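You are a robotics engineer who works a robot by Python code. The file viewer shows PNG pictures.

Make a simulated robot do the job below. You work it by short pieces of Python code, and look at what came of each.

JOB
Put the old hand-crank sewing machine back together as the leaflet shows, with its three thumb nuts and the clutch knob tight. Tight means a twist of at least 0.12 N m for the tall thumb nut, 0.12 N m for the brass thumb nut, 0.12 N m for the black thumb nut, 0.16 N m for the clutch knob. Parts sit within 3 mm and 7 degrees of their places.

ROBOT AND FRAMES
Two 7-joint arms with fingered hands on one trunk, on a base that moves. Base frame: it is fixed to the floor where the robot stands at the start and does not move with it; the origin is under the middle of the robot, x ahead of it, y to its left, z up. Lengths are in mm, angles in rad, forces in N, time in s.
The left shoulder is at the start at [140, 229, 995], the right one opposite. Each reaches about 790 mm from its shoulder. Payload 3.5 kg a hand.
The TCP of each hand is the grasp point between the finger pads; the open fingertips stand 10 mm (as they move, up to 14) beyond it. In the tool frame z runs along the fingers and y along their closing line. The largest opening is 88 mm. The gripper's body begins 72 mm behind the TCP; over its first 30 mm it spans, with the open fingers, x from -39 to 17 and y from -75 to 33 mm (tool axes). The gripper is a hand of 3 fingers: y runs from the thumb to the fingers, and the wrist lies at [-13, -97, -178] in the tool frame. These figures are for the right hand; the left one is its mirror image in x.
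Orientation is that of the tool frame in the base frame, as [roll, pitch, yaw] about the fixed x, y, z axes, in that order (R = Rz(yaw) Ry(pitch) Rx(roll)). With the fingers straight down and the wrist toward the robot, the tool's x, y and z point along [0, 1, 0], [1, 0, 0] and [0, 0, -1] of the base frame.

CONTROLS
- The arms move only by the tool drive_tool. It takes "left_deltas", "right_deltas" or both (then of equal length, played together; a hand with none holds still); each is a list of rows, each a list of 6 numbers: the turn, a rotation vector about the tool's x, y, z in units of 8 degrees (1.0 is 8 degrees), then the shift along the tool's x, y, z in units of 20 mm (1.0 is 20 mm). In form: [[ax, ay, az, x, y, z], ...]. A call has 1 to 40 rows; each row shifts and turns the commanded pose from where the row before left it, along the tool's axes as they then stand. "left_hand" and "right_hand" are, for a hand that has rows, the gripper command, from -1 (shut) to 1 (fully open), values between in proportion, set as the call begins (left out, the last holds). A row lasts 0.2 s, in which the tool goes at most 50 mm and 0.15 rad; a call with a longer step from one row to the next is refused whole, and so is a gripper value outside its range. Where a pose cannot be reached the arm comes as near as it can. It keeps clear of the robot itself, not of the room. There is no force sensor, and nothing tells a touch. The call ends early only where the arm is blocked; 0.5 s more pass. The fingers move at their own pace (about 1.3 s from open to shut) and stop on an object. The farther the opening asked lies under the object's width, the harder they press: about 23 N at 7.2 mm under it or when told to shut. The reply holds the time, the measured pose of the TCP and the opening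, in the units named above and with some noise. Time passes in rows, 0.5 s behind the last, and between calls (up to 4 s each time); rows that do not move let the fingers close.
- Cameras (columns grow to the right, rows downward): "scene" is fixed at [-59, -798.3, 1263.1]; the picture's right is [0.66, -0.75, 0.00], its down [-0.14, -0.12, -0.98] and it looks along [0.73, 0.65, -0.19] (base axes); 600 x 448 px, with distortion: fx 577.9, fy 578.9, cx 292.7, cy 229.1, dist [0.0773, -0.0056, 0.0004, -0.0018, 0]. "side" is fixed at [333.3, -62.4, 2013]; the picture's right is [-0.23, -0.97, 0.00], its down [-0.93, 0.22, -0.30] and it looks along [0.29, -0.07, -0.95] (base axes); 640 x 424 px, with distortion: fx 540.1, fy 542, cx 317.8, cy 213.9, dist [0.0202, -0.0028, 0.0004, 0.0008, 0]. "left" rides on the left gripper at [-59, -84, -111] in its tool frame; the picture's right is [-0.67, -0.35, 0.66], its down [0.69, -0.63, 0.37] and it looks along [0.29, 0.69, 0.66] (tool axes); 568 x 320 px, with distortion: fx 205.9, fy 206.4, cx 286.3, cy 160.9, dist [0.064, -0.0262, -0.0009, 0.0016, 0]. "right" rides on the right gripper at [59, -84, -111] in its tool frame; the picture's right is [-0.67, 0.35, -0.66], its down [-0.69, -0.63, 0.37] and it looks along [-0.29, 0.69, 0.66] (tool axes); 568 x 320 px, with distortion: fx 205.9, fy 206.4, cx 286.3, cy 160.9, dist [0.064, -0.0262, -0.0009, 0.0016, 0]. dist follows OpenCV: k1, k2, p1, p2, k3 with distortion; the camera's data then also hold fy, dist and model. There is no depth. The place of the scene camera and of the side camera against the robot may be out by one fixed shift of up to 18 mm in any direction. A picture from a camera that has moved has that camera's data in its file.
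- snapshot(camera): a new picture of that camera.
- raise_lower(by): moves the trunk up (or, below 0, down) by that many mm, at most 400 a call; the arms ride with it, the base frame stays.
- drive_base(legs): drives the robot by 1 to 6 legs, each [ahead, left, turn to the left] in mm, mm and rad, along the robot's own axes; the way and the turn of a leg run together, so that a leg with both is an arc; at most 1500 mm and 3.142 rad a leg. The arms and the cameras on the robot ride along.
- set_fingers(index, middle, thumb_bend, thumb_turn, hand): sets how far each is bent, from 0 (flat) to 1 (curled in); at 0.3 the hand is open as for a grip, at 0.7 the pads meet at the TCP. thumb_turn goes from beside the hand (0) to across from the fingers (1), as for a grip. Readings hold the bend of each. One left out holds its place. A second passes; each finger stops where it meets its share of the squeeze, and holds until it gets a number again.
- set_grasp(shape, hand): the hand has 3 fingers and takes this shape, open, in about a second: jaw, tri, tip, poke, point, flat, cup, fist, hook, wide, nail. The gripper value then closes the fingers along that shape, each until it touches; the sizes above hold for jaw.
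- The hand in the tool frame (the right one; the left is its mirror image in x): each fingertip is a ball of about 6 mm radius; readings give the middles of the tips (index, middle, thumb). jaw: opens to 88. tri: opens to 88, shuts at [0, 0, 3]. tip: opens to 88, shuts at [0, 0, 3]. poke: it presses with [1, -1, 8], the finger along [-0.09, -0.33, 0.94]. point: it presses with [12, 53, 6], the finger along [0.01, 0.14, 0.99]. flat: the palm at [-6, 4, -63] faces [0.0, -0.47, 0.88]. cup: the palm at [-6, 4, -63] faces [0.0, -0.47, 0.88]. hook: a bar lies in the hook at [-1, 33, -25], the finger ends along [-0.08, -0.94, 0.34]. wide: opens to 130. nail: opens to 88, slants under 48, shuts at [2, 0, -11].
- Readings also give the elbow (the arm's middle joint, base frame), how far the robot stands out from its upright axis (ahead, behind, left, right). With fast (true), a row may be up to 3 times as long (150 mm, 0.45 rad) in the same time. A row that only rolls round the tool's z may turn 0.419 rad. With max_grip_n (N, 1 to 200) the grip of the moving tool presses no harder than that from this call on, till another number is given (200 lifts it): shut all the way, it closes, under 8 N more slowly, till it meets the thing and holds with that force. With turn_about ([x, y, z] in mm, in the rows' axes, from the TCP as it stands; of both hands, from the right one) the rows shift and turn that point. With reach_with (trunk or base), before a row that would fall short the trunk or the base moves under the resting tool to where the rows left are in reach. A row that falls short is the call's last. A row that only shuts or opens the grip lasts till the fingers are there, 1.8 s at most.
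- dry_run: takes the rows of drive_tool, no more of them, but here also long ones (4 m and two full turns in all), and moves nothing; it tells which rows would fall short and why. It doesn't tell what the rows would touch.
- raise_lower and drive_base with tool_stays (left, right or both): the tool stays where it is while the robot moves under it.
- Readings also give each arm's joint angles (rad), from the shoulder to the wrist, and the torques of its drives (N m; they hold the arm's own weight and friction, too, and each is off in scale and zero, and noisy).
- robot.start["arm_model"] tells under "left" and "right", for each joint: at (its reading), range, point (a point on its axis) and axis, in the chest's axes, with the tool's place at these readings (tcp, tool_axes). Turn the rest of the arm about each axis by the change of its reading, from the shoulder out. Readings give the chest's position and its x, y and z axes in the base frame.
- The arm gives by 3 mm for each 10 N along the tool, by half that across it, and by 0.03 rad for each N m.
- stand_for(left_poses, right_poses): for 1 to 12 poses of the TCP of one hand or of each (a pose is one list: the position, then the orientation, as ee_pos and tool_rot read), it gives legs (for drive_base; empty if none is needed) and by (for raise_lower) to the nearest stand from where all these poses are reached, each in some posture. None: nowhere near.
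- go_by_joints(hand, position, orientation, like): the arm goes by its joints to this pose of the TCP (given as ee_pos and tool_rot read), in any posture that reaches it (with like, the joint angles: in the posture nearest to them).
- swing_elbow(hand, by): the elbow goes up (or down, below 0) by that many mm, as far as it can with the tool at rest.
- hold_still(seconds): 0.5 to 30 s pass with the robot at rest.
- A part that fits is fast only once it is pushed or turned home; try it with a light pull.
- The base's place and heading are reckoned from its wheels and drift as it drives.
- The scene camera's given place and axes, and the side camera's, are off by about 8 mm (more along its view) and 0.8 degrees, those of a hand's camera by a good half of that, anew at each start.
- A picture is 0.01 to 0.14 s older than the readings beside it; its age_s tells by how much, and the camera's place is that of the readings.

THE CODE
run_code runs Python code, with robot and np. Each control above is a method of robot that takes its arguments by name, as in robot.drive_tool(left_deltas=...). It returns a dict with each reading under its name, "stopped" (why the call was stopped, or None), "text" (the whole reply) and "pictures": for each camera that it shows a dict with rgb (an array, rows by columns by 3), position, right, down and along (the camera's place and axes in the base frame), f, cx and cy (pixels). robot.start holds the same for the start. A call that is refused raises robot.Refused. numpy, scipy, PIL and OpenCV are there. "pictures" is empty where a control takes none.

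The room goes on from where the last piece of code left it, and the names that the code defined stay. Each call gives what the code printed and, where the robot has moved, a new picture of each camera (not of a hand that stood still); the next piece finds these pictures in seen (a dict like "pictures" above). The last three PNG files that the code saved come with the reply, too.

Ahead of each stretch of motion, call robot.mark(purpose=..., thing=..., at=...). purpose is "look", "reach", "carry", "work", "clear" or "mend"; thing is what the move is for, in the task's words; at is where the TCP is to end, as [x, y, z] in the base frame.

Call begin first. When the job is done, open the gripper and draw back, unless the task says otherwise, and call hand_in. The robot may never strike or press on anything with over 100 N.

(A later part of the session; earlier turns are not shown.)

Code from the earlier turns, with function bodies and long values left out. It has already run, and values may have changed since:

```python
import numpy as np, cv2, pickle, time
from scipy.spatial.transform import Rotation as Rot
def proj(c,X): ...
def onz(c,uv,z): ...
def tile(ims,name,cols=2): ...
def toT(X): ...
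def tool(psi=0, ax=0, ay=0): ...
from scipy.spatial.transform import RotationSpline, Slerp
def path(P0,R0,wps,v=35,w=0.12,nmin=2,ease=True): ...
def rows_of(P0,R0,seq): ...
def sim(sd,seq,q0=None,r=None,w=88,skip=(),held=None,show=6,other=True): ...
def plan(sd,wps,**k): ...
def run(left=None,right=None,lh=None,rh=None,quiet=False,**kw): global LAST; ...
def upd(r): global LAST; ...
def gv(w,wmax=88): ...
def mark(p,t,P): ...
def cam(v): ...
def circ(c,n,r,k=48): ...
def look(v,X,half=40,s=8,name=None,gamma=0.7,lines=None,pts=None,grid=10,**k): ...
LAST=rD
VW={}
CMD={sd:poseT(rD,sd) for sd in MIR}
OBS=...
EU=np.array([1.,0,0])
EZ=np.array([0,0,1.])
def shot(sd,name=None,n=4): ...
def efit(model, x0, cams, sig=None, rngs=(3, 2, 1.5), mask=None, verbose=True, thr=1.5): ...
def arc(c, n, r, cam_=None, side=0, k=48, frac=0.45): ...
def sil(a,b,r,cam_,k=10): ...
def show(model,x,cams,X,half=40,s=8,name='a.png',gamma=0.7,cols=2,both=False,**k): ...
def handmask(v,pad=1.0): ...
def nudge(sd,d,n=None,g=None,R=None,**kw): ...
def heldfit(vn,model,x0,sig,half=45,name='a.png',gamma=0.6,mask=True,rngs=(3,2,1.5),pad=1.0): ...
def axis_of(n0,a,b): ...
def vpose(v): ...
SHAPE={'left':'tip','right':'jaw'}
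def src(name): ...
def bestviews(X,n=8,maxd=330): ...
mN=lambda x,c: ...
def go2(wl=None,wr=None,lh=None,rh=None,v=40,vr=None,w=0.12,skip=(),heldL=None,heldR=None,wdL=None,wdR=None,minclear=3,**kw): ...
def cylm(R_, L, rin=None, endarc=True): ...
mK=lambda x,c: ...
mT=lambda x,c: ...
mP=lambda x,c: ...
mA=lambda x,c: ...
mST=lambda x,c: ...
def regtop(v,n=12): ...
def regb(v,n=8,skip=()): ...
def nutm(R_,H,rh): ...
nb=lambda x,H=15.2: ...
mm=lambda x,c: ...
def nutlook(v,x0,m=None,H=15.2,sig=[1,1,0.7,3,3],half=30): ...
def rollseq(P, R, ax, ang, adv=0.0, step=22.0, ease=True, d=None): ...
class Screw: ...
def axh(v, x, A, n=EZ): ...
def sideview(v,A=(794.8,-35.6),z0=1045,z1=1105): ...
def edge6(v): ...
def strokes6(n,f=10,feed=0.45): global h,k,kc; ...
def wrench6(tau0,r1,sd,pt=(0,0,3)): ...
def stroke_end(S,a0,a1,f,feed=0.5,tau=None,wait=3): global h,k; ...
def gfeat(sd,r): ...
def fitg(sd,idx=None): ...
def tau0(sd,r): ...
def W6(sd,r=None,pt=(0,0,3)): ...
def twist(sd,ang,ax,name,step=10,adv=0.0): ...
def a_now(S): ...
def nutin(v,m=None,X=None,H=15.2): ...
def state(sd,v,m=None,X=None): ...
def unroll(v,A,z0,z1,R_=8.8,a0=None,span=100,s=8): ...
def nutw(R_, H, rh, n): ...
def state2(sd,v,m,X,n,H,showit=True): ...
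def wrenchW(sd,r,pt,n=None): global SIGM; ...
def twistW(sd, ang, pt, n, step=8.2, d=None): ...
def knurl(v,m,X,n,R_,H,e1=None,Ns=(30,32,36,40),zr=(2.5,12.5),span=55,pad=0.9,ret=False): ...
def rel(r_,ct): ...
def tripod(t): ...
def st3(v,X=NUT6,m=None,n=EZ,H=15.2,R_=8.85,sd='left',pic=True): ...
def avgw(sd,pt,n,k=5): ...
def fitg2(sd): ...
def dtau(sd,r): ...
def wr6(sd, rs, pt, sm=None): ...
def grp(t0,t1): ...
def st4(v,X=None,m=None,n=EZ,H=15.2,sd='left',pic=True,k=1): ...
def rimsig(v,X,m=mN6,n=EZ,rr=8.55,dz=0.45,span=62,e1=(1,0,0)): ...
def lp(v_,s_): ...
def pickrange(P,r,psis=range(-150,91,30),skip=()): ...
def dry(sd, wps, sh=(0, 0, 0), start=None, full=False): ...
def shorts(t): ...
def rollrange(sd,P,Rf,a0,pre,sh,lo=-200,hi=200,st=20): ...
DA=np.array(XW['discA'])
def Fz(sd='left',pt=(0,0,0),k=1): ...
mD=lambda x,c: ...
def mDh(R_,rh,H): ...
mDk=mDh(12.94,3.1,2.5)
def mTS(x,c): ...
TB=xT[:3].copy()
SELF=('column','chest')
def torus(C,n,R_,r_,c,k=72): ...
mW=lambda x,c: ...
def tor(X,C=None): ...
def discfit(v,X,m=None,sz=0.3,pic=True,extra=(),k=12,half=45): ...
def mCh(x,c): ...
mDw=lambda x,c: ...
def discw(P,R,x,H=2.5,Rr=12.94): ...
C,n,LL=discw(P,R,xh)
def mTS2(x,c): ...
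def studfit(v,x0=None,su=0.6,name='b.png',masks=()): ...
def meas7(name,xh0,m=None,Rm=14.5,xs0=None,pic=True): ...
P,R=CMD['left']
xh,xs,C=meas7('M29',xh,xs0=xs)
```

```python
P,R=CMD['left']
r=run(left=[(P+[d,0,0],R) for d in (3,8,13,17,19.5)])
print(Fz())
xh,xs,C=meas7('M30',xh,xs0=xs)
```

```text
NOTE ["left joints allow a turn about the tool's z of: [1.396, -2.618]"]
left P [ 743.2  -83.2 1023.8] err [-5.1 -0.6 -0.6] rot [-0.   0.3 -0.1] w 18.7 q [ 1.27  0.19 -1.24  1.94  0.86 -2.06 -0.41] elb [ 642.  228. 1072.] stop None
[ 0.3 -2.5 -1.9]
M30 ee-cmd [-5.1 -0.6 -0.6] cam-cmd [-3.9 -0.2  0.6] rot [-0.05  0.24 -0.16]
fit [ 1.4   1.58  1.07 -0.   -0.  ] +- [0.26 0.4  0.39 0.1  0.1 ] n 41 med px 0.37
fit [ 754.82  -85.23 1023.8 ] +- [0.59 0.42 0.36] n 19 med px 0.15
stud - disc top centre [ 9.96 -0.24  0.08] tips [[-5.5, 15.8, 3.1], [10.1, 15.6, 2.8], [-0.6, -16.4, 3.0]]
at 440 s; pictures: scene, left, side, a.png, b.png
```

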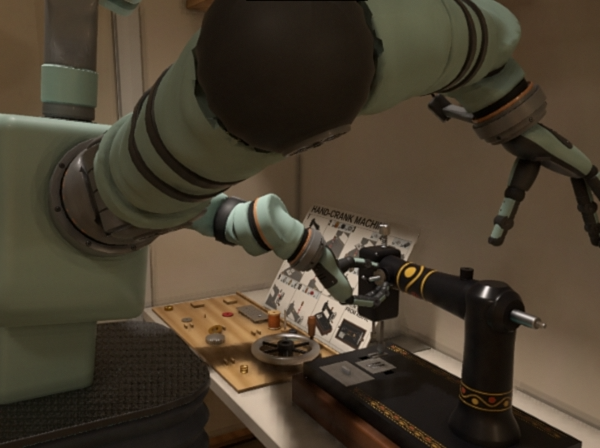

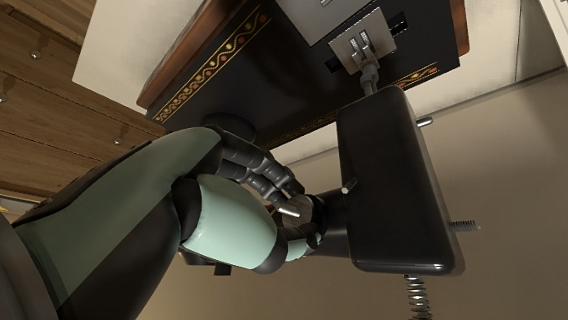

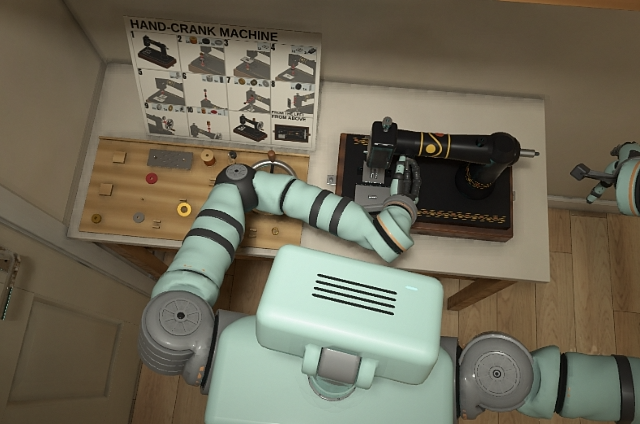

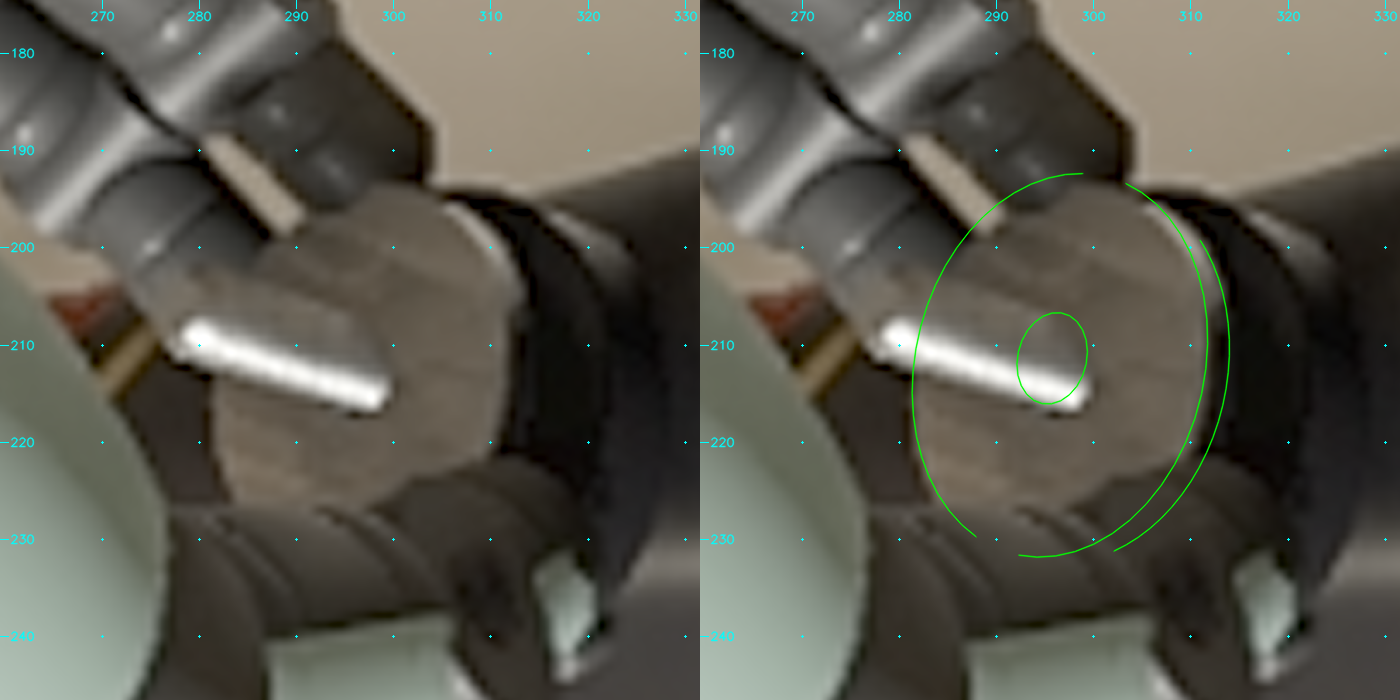

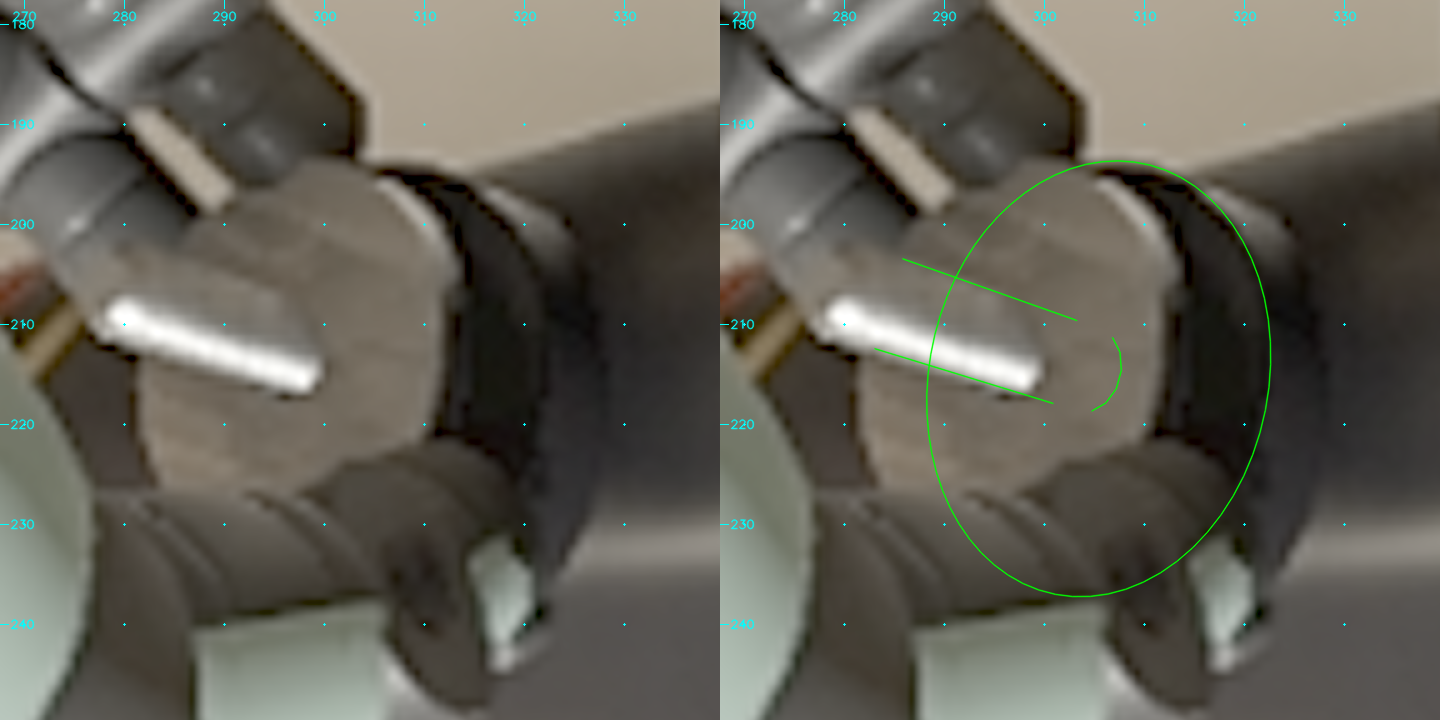

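```python
mark('work','first tension disc',TB+[-11.5,0,0])
P,R=CMD['left']
r=run(left=[(P,R)],lh=gv(31),max_grip_n=30,quiet=True); print(r['left_width'])
P1=P+R@np.array([0,0.8,-10.0])
r=run(left=[(P+R@np.array([0,0.4,-5.]),R),(P1,R)],quiet=True)
r=run(left=[(P1,R)],lh=gv(7.5)); print(r['left_fingertips'],Fz())
shot('left','M31',8); c=cam('M31'); look(c,TB+[-5,0,0],45,9,'a.png',0.5,[circ(TB-[10,0,0],EU,12.94,48)])
```

```text
NOTE ["left joints allow a turn about the tool's z of: [1.396, -2.618]"]
29.7
NOTE ["left joints allow a turn about the tool's z of: [1.396, -2.618]"]
NOTE ["left joints allow a turn about the tool's z of: [1.396, -2.618]"]
left P [ 734.8  -83.6 1025.3] err [-3.6 -0.7  1.6] rot [-0.   0.3 -0.1] w 6.8 q [ 1.25  0.17 -1.24  1.96  0.87 -2.11 -0.39] elb [ 639.  227. 1070.] stop None
[[-4.3, 8.3, 2.1], [8.8, 9.2, 3.2], [-0.4, -9.2, 2.0]] [ 0.2  0.1 -0.1]
M31 ee-cmd [-3.6 -0.7  1.6] cam-cmd [-2.9  0.   0.7] rot [-0.01  0.26 -0.12]
at 444 s; pictures: scene, left, side, a.png
```

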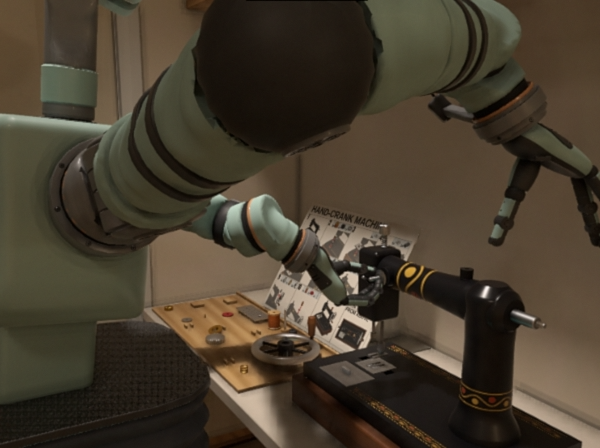

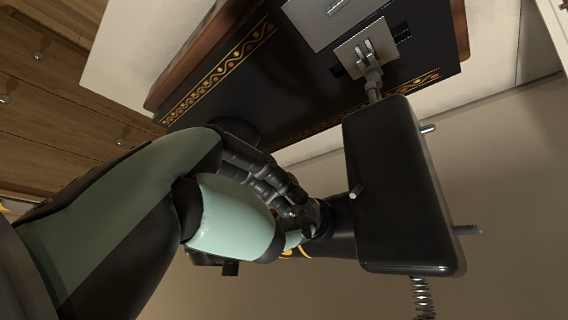

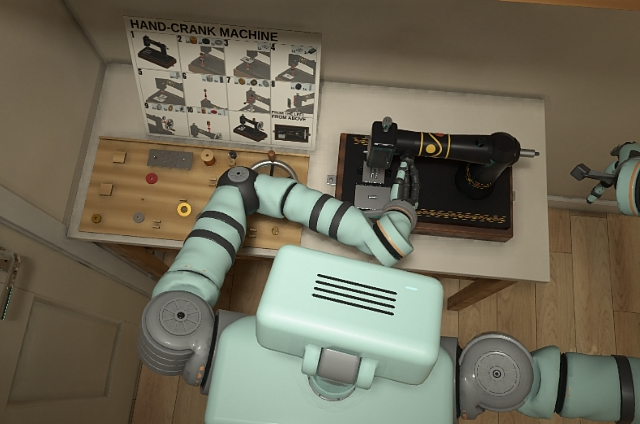

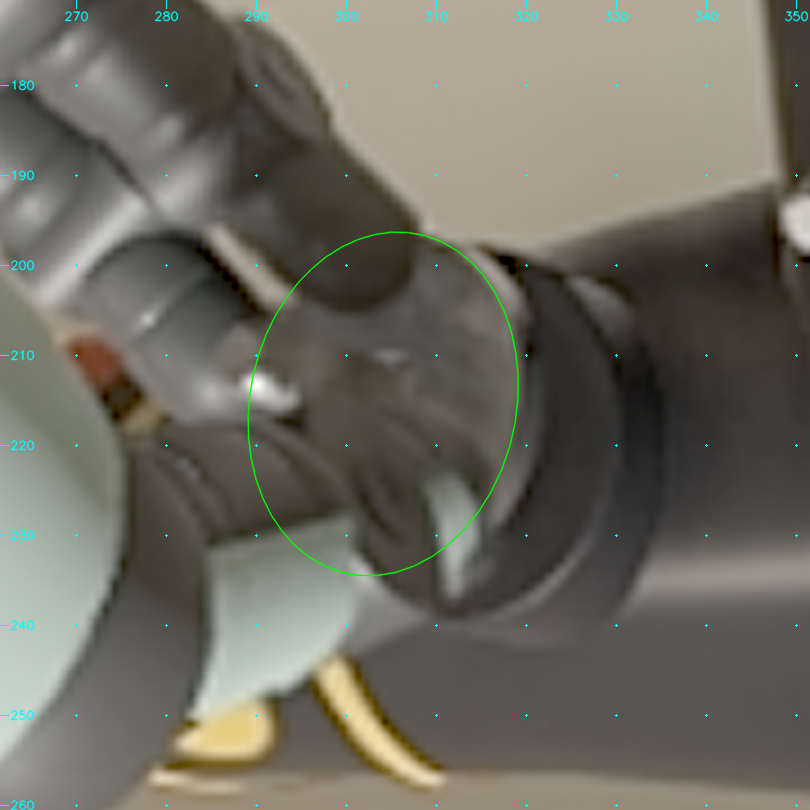

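```python
P,R=CMD['left']
r=run(left=[(P+[d,0,0],R) for d in (4,9,13,15.5)]); print(r['left_fingertips'],Fz())
shot('left','M32',8); c=cam('M32'); look(c,TB+[-5,0,0],45,9,'a.png',0.5,[circ(TB-[2.5,0,0],EU,12.94,48)])
```

```text
NOTE ["left joints allow a turn about the tool's z of: [1.396, -2.618]"]
left P [ 742.8  -83.6 1025.2] err [-11.   -0.6   1.5] rot [-0.1  0.7 -0.2] w 8.1 q [ 1.27  0.19 -1.24  1.93  0.86 -2.04 -0.42] elb [ 641.  229. 1076.] stop None
[[-4.3, 8.3, 2.1], [8.8, 9.2, 3.2], [-0.1, -11.1, 2.4]] [-15.4   1.1  -4. ]
M32 ee-cmd [-11.   -0.6   1.5] cam-cmd [-11.5  -1.6   1.6] rot [-0.09  0.57 -0.34]
at 446 s; pictures: scene, left, side, a.png
```

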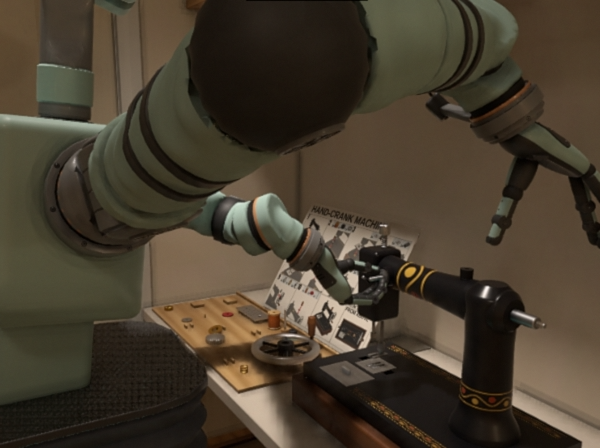

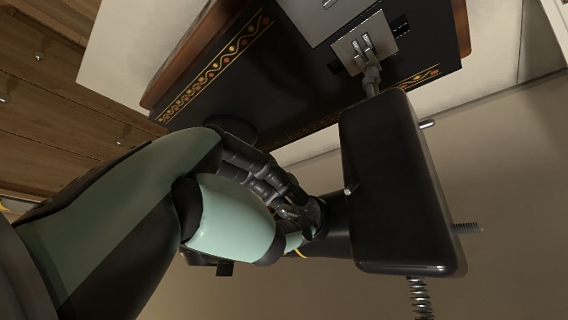

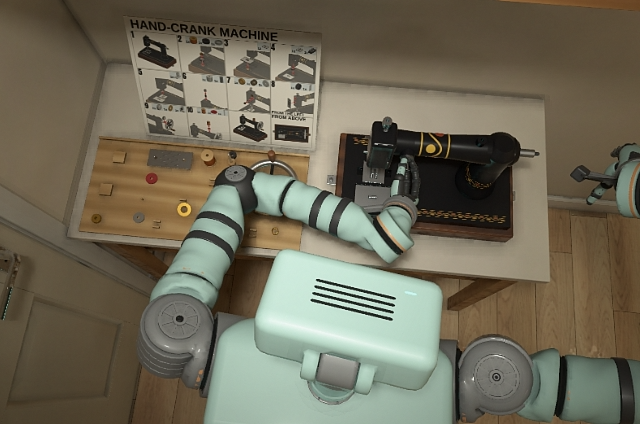

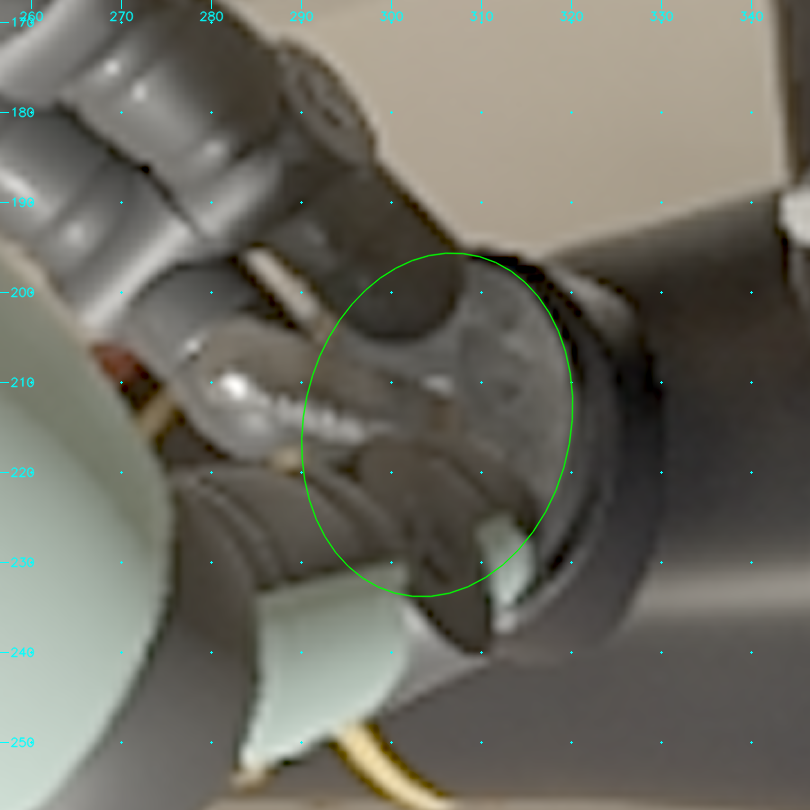

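```python
bv=bestviews(np.array([640,480,793.]),12,400); print(bv)
k=bv[0][1]
ims=[look(cam(b[1]),np.array([640,480,793.]),60,6,None,0.7,[circ(DA,EZ,12.94,32)]) for b in bv[:4]]
tile(ims,'a.png',2)
print([ (k,o) for k,o in OBS.items() if 'chock' in k or 'peg' in k or 'door' in k or 'wall' in k] if isinstance(OBS,dict) else OBS[:3])
```

```text
[(125, 'L93', -34, 68), (126, 'L5', 26, 48), (126, 'L92', -35, 68), (134, 'L4', 27, 50), (149, 'L6', 26, 57), (150, 'L91', -32, 72), (198, 'L3', 78, 66), (265, 'L70', 122, 29), (265, 'L71', 122, 29), (276, 'L69', 122, 33)]
[('wallL', <function <lambda> at 0x7fdd891562a0>), ('wallB', <function <lambda> at 0x7fdd891563e0>), ('chock1', <function boxobs.<locals>.<lambda> at 0x7fdd88f66c00>), ('chock2', <function boxobs.<locals>.<lambda> at 0x7fdd88f66ca0>), ('chock3', <function boxobs.<locals>.<lambda> at 0x7fdd88f66ac0>), ('chock4', <function boxobs.<locals>.<lambda> at 0x7fdd88f66a20>), ('peg', <function cylobs.<locals>.<lambda> at 0x7fdd88dab740>)]
at 446 s; pictures: a.png
```

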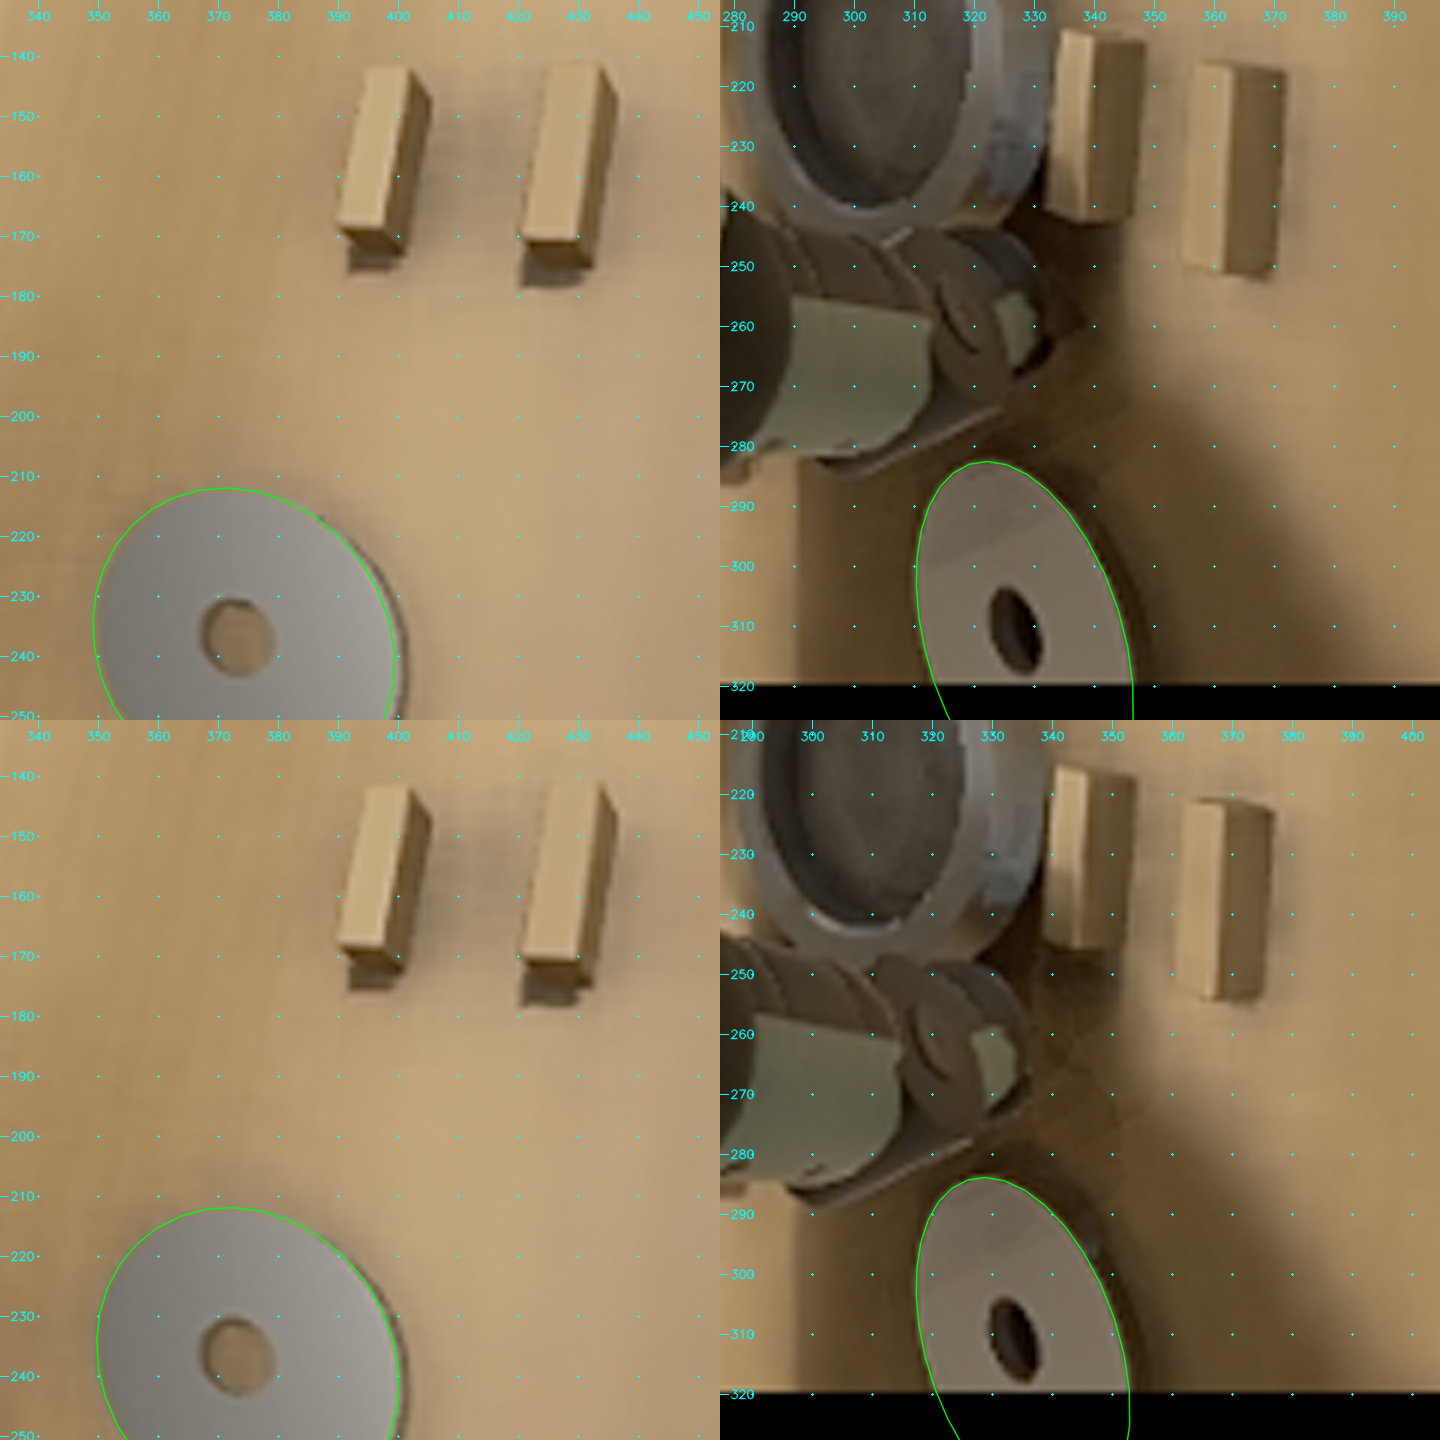

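```python
cs=[cam(k) for k in ('L93','L5','L4','L6')]
for c,k in zip(cs,('L93','L5','L4','L6')): c['mask']=handmask(k,1.1)
p=[onz(cs[0],np.array(q),795.45) for q in ([396,155],[427,156])]; print(p)
x0=[(p[0][0]+p[1][0])/2,(p[0][1]+p[1][1])/2,795.45,13.8,16.4,3.56]
xC2=efit(mCh,x0,cs,[3,3,2,2,2,1],(4,3,2,1.5))
show(mCh,xC2,cs,xC2[:3],40,8,'a.png')
print([k for k in OBS])
```

```text
[array([641.15, 460.4 , 795.45]), array([627.26, 460.65, 795.45])]
fit [634.45 460.13 795.67  14.02  15.56   3.73] +- [0.08 0.09 0.14 0.08 0.18 0.1 ] n 352 med px 0.24
['table', 'wallL', 'handle', 'wallB', 'shelf', 'leaflet', 'plinth', 'bed', 'head', 'marm', 'pillar', 'topstud', 'tens', 'shaft', 'wheel', 'whandle', 'spool', 'column', 'chest', 'guide', 'bars', 'fstud', 'pin', 'knob', 'tspring', 'washer', 'chock1', 'chock2', 'chock3', 'chock4', 'fplate', 'bnut', 'blnut', 'riser1', 'slideknob', 'pbar', 'foot', 'stand', 'peg', 'lip', 'felt', 'nut6']
at 446 s; pictures: a.png
```

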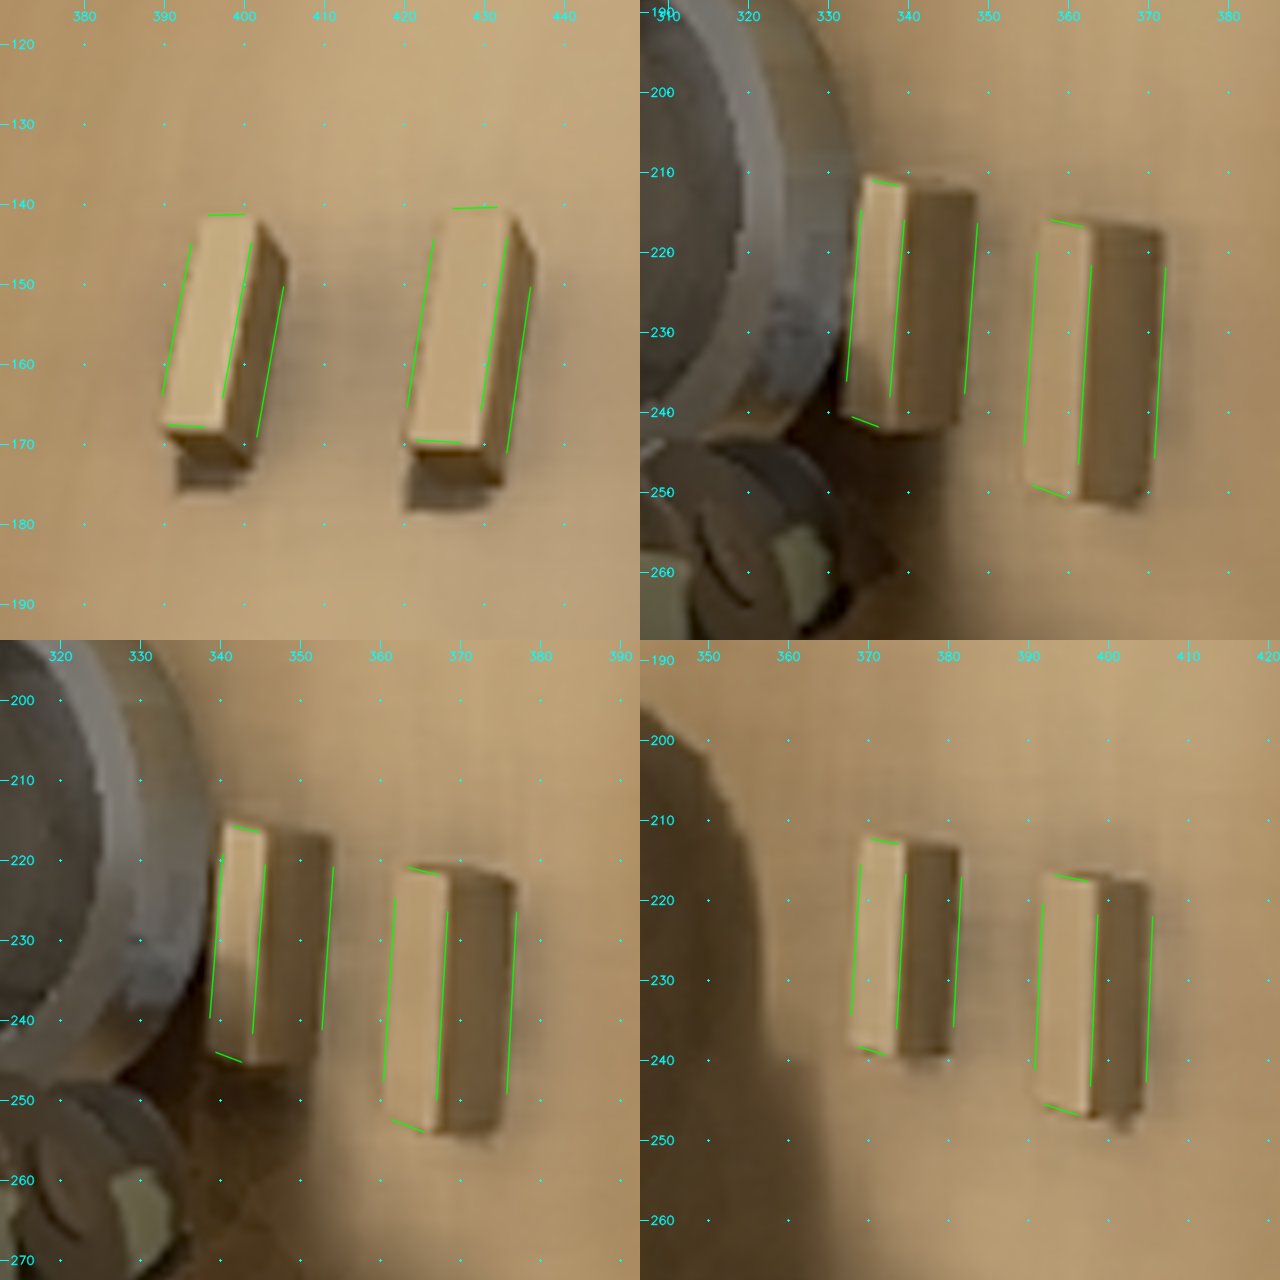

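```python
CH2=xC2[:3].copy()
print([OBS['peg'](np.array([[692.7,504.5,z]])) for z in (795,800,810)])
P,R0=CMD['left']
def toboard(psi,Pend,via=None,v=45,w=0.14):
    Rg=tool(psi); sl=Slerp([0,1],Rot.from_matrix(np.array([R0,Rg])))
    wps=[(np.array([735.,P[1],P[2]]),R0),(np.array([712.,P[1]+2,P[2]]),R0),(np.array([695,10,1020.]),sl(0.1).as_matrix()),(np.array([700,190,970.]),sl(0.45).as_matrix()),(np.array([665,420,890.]),sl(0.9).as_matrix()),(np.array(Pend),Rg)]
    return plan('left',wps,v=v,w=w)
for psi in (10,22,35):
    s_=toboard(psi,[648,505,835.])
    q,wo,Q=sim('left',s_,w=14,skip=SELF+('tens',) if isinstance(SELF,tuple) else list(SELF)+['tens'],show=5)
    print(robot.dry_run(left_deltas=rows_of(*CMD['left'],s_))['text'].split('\n')[0])
```

```text
[array([-3.]), array([0.]), array([10.])]
left 25 rows ikerr 9.1 q [ 0.13  0.06  0.88  2.06  1.01 -1.93  0.09] elbow [374. 313. 886.] | tips/marm 19@0, tips/head 22@0, fingers/marm 23@0, tips/guide 25@0, fingers/head 27@0
left hand would fall short: row 13, 14, 15, 16, 17, 18, 19, 20, 21, 22 (row 13: the arm would meet the robot's body; short by 22.0 mm and 0.122 rad; another posture of the arm reaches the last pose; with reach_with the robot looks for a place from which the rows are in reach)
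left 25 rows ikerr 3.8 q [ 0.11  0.03  0.82  2.1   0.82 -1.85  0.27] elbow [367. 303. 884.] | tips/marm 20@0, tips/head 23@0, fingers/marm 24@0, tips/guide 26@0, fingers/head 28@0
left hand would fall short: row 14, 15, 16, 17, 18, 19, 20, 21 (row 14: the arm would meet the robot's body; short by 4.0 mm and 0.017 rad; another posture of the arm reaches the last pose; with reach_with the robot looks for a place from which the rows are in reach)
left 25 rows ikerr 825.8 q [-0.57  0.84  0.51  2.46  2.   -2.83 -2.97] elbow [ 206.  503. 1035.] | tips/marm 20@0, tips/head 23@0, fingers/marm 25@0, tips/guide 26@0, elbow/handle 27@20
left hand would fall short: row 7, 8, 9, 10, 11, 12, 13, 14, 15, 16, 17 (row 7: the arm would meet the robot's body; short by 16.0 mm and 0.105 rad; another posture of the arm reaches the last pose; with reach_with the robot looks for a place from which the rows are in reach)
at 446 s; pictures: scene, side
```

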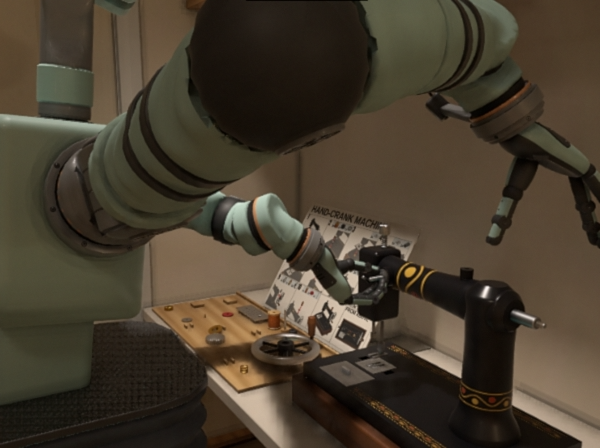

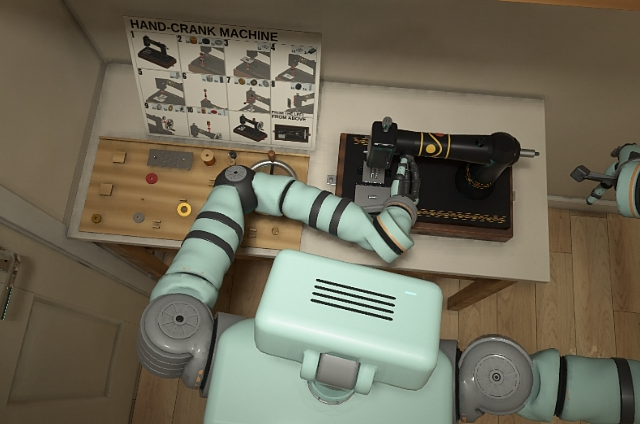

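```python
for k in ('L3','L5','L88','L91','L93','M0','M3','M8','M12'):
    if k in VW:
        v=VW[k]; R=v['R']; print(k,v['stand'],v['P'].round(),'psi',round(np.degrees(np.arctan2(R[1,1],R[0,1]))),np.round(v['r']['left_joint angles'],2),toT(v['r']['left_elbow']).round())
def toboard(psi,Pend,psim=-25,v=45,w=0.14,um=705):
    Rm=tool(psim); sl=Slerp([0,1],Rot.from_matrix(np.array([R0,Rm])))
    wps=[(np.array([735.,P[1],P[2]]),R0),(np.array([712.,P[1]+2,P[2]]),R0),(np.array([700,10,1020.]),sl(0.12).as_matrix()),(np.array([um,190,965.]),sl(0.55).as_matrix()),(np.array([680,380,900.]),sl(0.97).as_matrix()),(np.array(Pend),tool(psi))]
    return plan('left',wps,v=v,w=w)
SK=list(SELF)+['tens']
for psi,psim in ((-20,-25),(0,-25),(15,-25),(25,-20)):
    s_=toboard(psi,[648,505,835.],psim)
    q,wo,Q=sim('left',s_,w=14,skip=SK,show=5); print({k:round(x[0]) for k,x in wo.items() if k[1] in('handle','wallL') and x[0]<90})
    print(robot.dry_run(left_deltas=rows_of(*CMD['left'],s_))['text'].split('\n')[0])
```

```text
L3 2 [690. 465. 866.] psi 5 [ 0.46  1.8  -1.06  2.13  0.62 -0.6   1.61] [ 399.  571. 1238.]
L5 2 [673. 458. 798.] psi -42 [-0.28  1.08 -0.01  1.92  1.36 -0.8  -0.44] [ 303.  542. 1049.]
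L88 2 [798. -34. 882.] psi -60 [ 1.21  0.41 -1.16  0.99  2.42 -1.11 -0.08] [ 643.  299. 1077.]
L91 2 [693. 501. 829.] psi -40 [ 0.29  1.66 -0.87  1.66  2.6  -0.52 -1.14] [ 403.  574. 1191.]
L93 2 [692. 505. 802.] psi -40 [ 0.28  1.58 -0.87  1.59  2.57 -0.52 -1.17] [ 406.  572. 1167.]
M0 2 [719. 399. 833.] psi -100 [ 0.37  0.71  0.1   1.44  2.24 -2.39 -0.71] [464. 462. 975.]
M3 2 [720. 397. 782.] psi -100 [ 0.36  0.59  0.16  1.32  2.04 -2.34 -0.89] [463. 438. 952.]
M8 2 [711. 134. 849.] psi -35 [ 0.25  0.29 -0.36  2.14  0.92 -1.8   0.58] [425. 343. 895.]
M12 2 [711. 131. 797.] psi -36 [ 0.2   0.3  -0.41  2.01  0.81 -1.56  0.45] [411. 349. 894.]
left 24 rows ikerr 0.0 q [-0.21  0.68  0.48  1.87  1.54 -1.5  -0.13] elbow [289. 474. 964.] | tips/marm 19@0, tips/head 23@0, fingers/marm 24@0, tips/guide 26@0, fingers/head 27@0
{('flange', 'handle'): 80, ('wrist', 'wallL'): 74, ('wrist', 'handle'): 38, ('fore', 'wallL'): 82, ('fore', 'handle'): 33, ('elbow', 'handle'): 76, ('upper', 'handle'): 84}
every row is in reach
left 25 rows ikerr 0.0 q [-0.23  0.59  0.47  1.99  1.24 -1.46  0.26] elbow [278. 454. 949.] | tips/marm 18@0, tips/head 22@0, fingers/marm 23@0, tips/guide 25@0, fingers/head 27@0
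{('wrist', 'handle'): 58, ('fore', 'handle'): 59, ('elbow', 'handle'): 75, ('upper', 'handle'): 83}
every row is in reach
left 27 rows ikerr 0.3 q [-0.22  0.54  0.44  2.06  1.02 -1.51  0.57] elbow [278. 440. 939.] | tips/marm 19@0, tips/head 22@0, fingers/marm 23@0, tips/guide 25@0, fingers/head 27@0
{('wrist', 'handle'): 81, ('fore', 'handle'): 81, ('elbow', 'handle'): 73, ('upper', 'handle'): 81}
every row is in reach
left 27 rows ikerr 0.2 q [-0.19  0.46  0.44  2.1   0.89 -1.6   0.75] elbow [287. 420. 925.] | tips/marm 20@0, tips/head 23@0, fingers/marm 24@0, tips/guide 26@0, fingers/head 28@0
{('elbow', 'handle'): 89}
every row is in reach
at 446 s; pictures: scene, side
```

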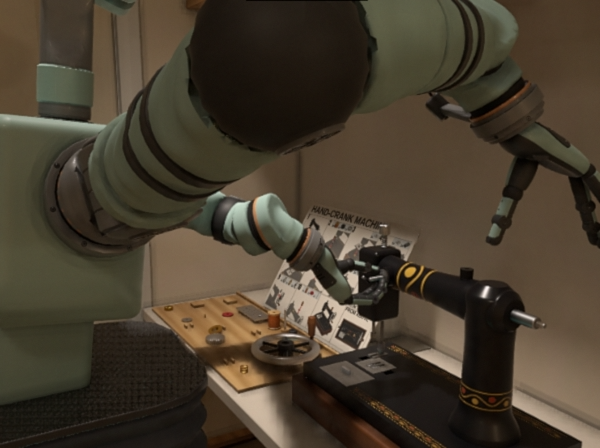

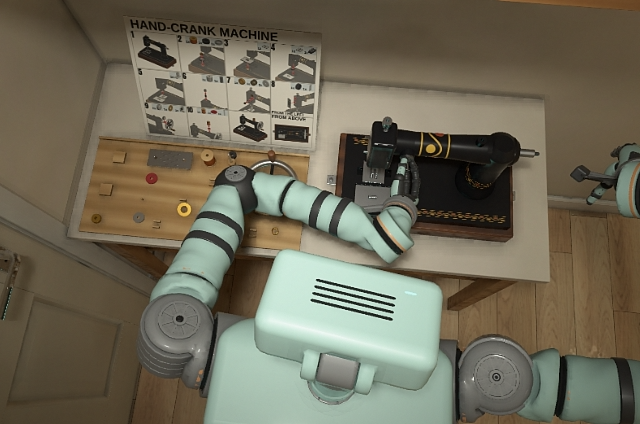

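```python
P,R0=CMD['left']
mark('clear','first tension disc',[712,-84,1024])
r=run(left=[(np.array([u,P[1],P[2]]),R0) for u in (749,740,727,715,711)],lh=gv(16))
shot('left','M33',12); c=cam('M33'); c['mask']=handmask('M33',0.9)
def mTD(x,c):
    B=np.array(x[:3]); T=B-[27,0,0]; D=B-[x[3],0,0]
    return [arc(B,EU,14.88,c,1,64,frac=0.4),circ(D,EU,12.94,64)]+sil(D-[1,0,0],T+[2,0,0],2.9,c,14)+[arc(D,EU,2.9,c,1,12,frac=0.35),arc(T+[0.2,0,0],EU,2.2,c,-1,16)]
x=efit(mTD,[*TB,2.5],[c],[0.7,2,2,2],(3,2,1.5),thr=0.8); show(mTD,x,[c],TB-[8,0,0],36,10,'a.png',0.5,both=True)
```

```text
NOTE ["left joints allow a turn about the tool's z of: [1.222, -2.793]"]
left P [ 708.8  -83.8 1022.1] err [-2.2 -0.8 -1.6] rot [ 0.2  0.1 -0.2] w 15.1 q [ 1.22  0.13 -1.26  2.02  0.9  -2.24 -0.31] elb [ 632.  218. 1055.] stop None
M33 ee-cmd [-2.2 -0.8 -1.6] cam-cmd [-2.2  0.7  0.8] rot [ 0.19 -0.05 -0.29]
fit [ 754.72  -85.44 1024.97    3.05] +- [0.65 0.37 0.16 0.55] n 120 med px 0.23
at 447 s; pictures: scene, left, side, a.png
```

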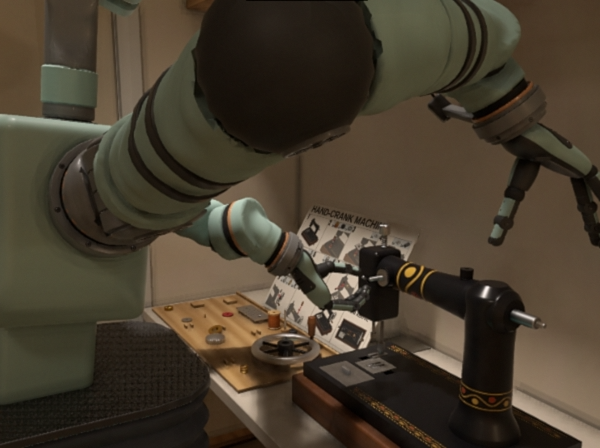

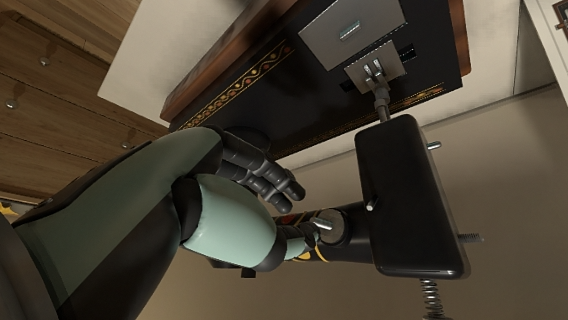

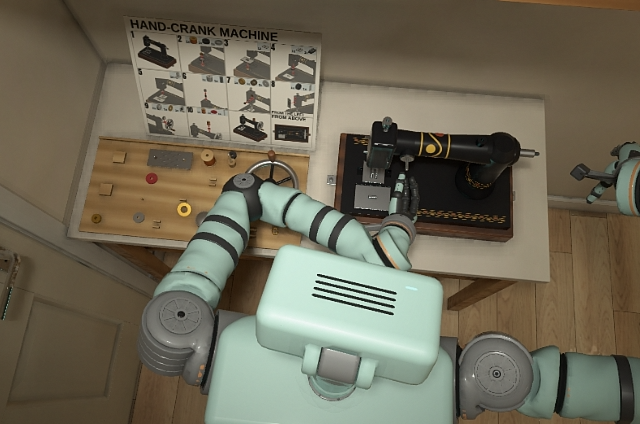

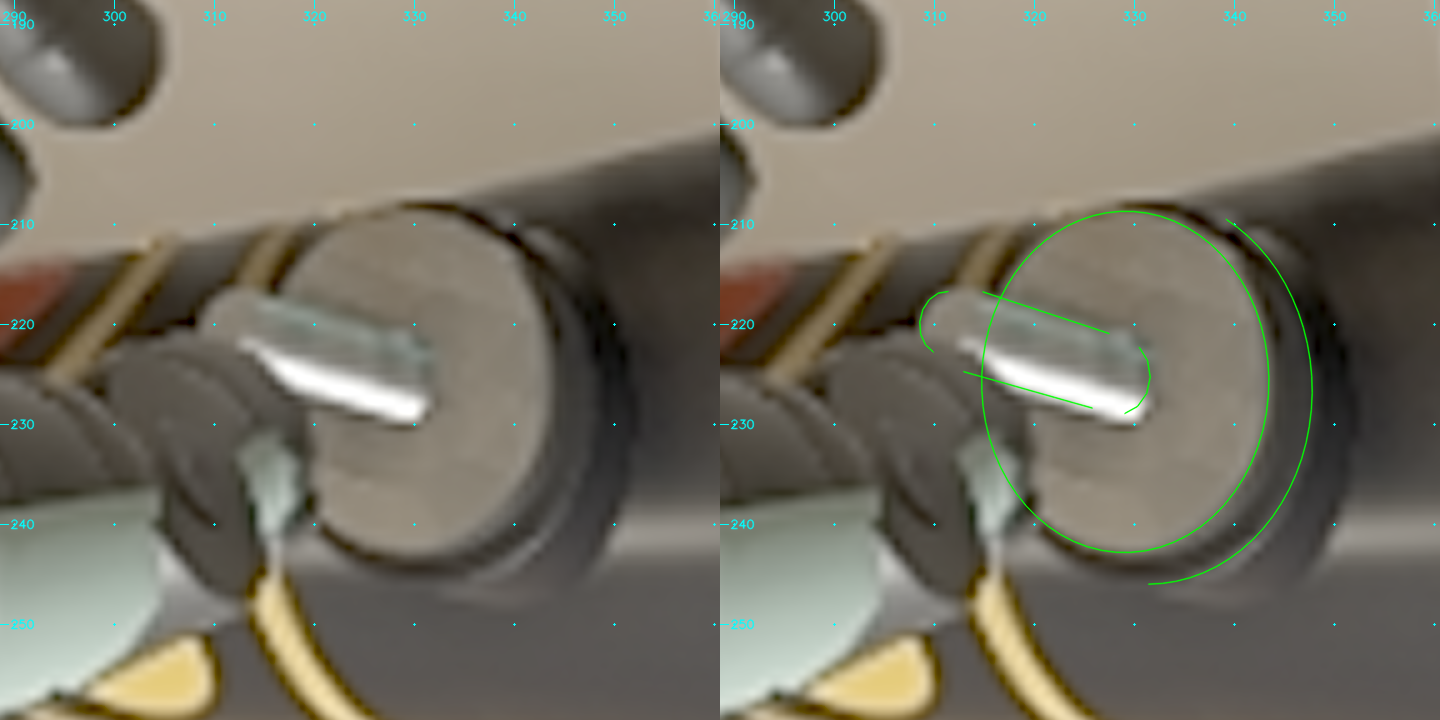

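```python
P,R0=CMD['left']
def toboard(psi,Pend,psim=-23,v=45,w=0.14,um=705):
    P,R0=CMD['left']; Rm=tool(psim); sl=Slerp([0,1],Rot.from_matrix(np.array([R0,Rm])))
    wps=[(np.array([700,10,1020.]),sl(0.12).as_matrix()),(np.array([um,190,965.]),sl(0.55).as_matrix()),(np.array([680,380,900.]),sl(0.97).as_matrix()),(np.array(Pend),tool(psi))]
    return plan('left',wps,v=v,w=w)
Rn=tool(20); Pn=DA-Rn@np.array([-0.5,-1,-8.]); print(Pn)
s_=toboard(20,[Pn[0]+1.5,Pn[1],822.])
q,wo,Q=sim('left',s_,w=16,skip=SELF,show=5); sim('left',s_[-1:],q0=q,w=88,skip=SELF,show=5)
s2=path(*s_[-1],[(Pn,Rn),(Pn+[0,0,25],Rn),(CH2+[0,0,20],Rn),(CH2+[0,0,-5],Rn)],v=30)
t=robot.dry_run(left_deltas=rows_of(*CMD['left'],s_+s2))['text'].split('\n')[0]; print(len(s_+s2),t)
if 'every row' in t:
    mark('reach','second tension disc',Pn)
    r=run(left=s_)
    r=upd(robot.set_grasp(shape='nail',hand='left')); SHAPE['left']='nail'
    x=discfit('M34',DA,sz=0.3,half=40)
```

```text
[648.23 506.3  782.51]
left 25 rows ikerr 0.4 q [ 0.26 -0.1   1.03  2.08  0.78 -1.87  0.02] elbow [411. 263. 887.] | tips/tens 13@0, fingers/tens 16@0, fingers/peg 25@24, tips/table 25@24, tips/peg 26@24
left 1 rows ikerr 0.0 q [ 0.26 -0.1   1.03  2.08  0.78 -1.87  0.02] elbow [411. 263. 887.] | tips/peg 16@0, fingers/peg 22@0, tips/table 25@0, fingers/table 31@0, tips/chock2 33@0
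31 every row is in reach
NOTE ["left joints allow a turn about the tool's z of: [4.712, -3.142]"]
left P [650.3 508.4 824.2] err [0.6 2.1 2.2] rot [ 0.   0.2 -0.5] w 15.1 q [-0.13  0.32  0.56  2.08  0.93 -1.64  0.49] elb [304. 385. 905.] stop None
M34 ee-cmd [0.6 2.4 1.8] cam-cmd [-0.6  3.6  1. ] rot [ 0.09  0.02 -0.53]
fit [647.97 505.73 790.53] +- [0.15 0.21 0.29] n 67 med px 0.12
  in tool [-2.84 -2.82 32.87] P [649.7 509.3 823.4]
at 457 s; pictures: scene, left, side, a.png
```

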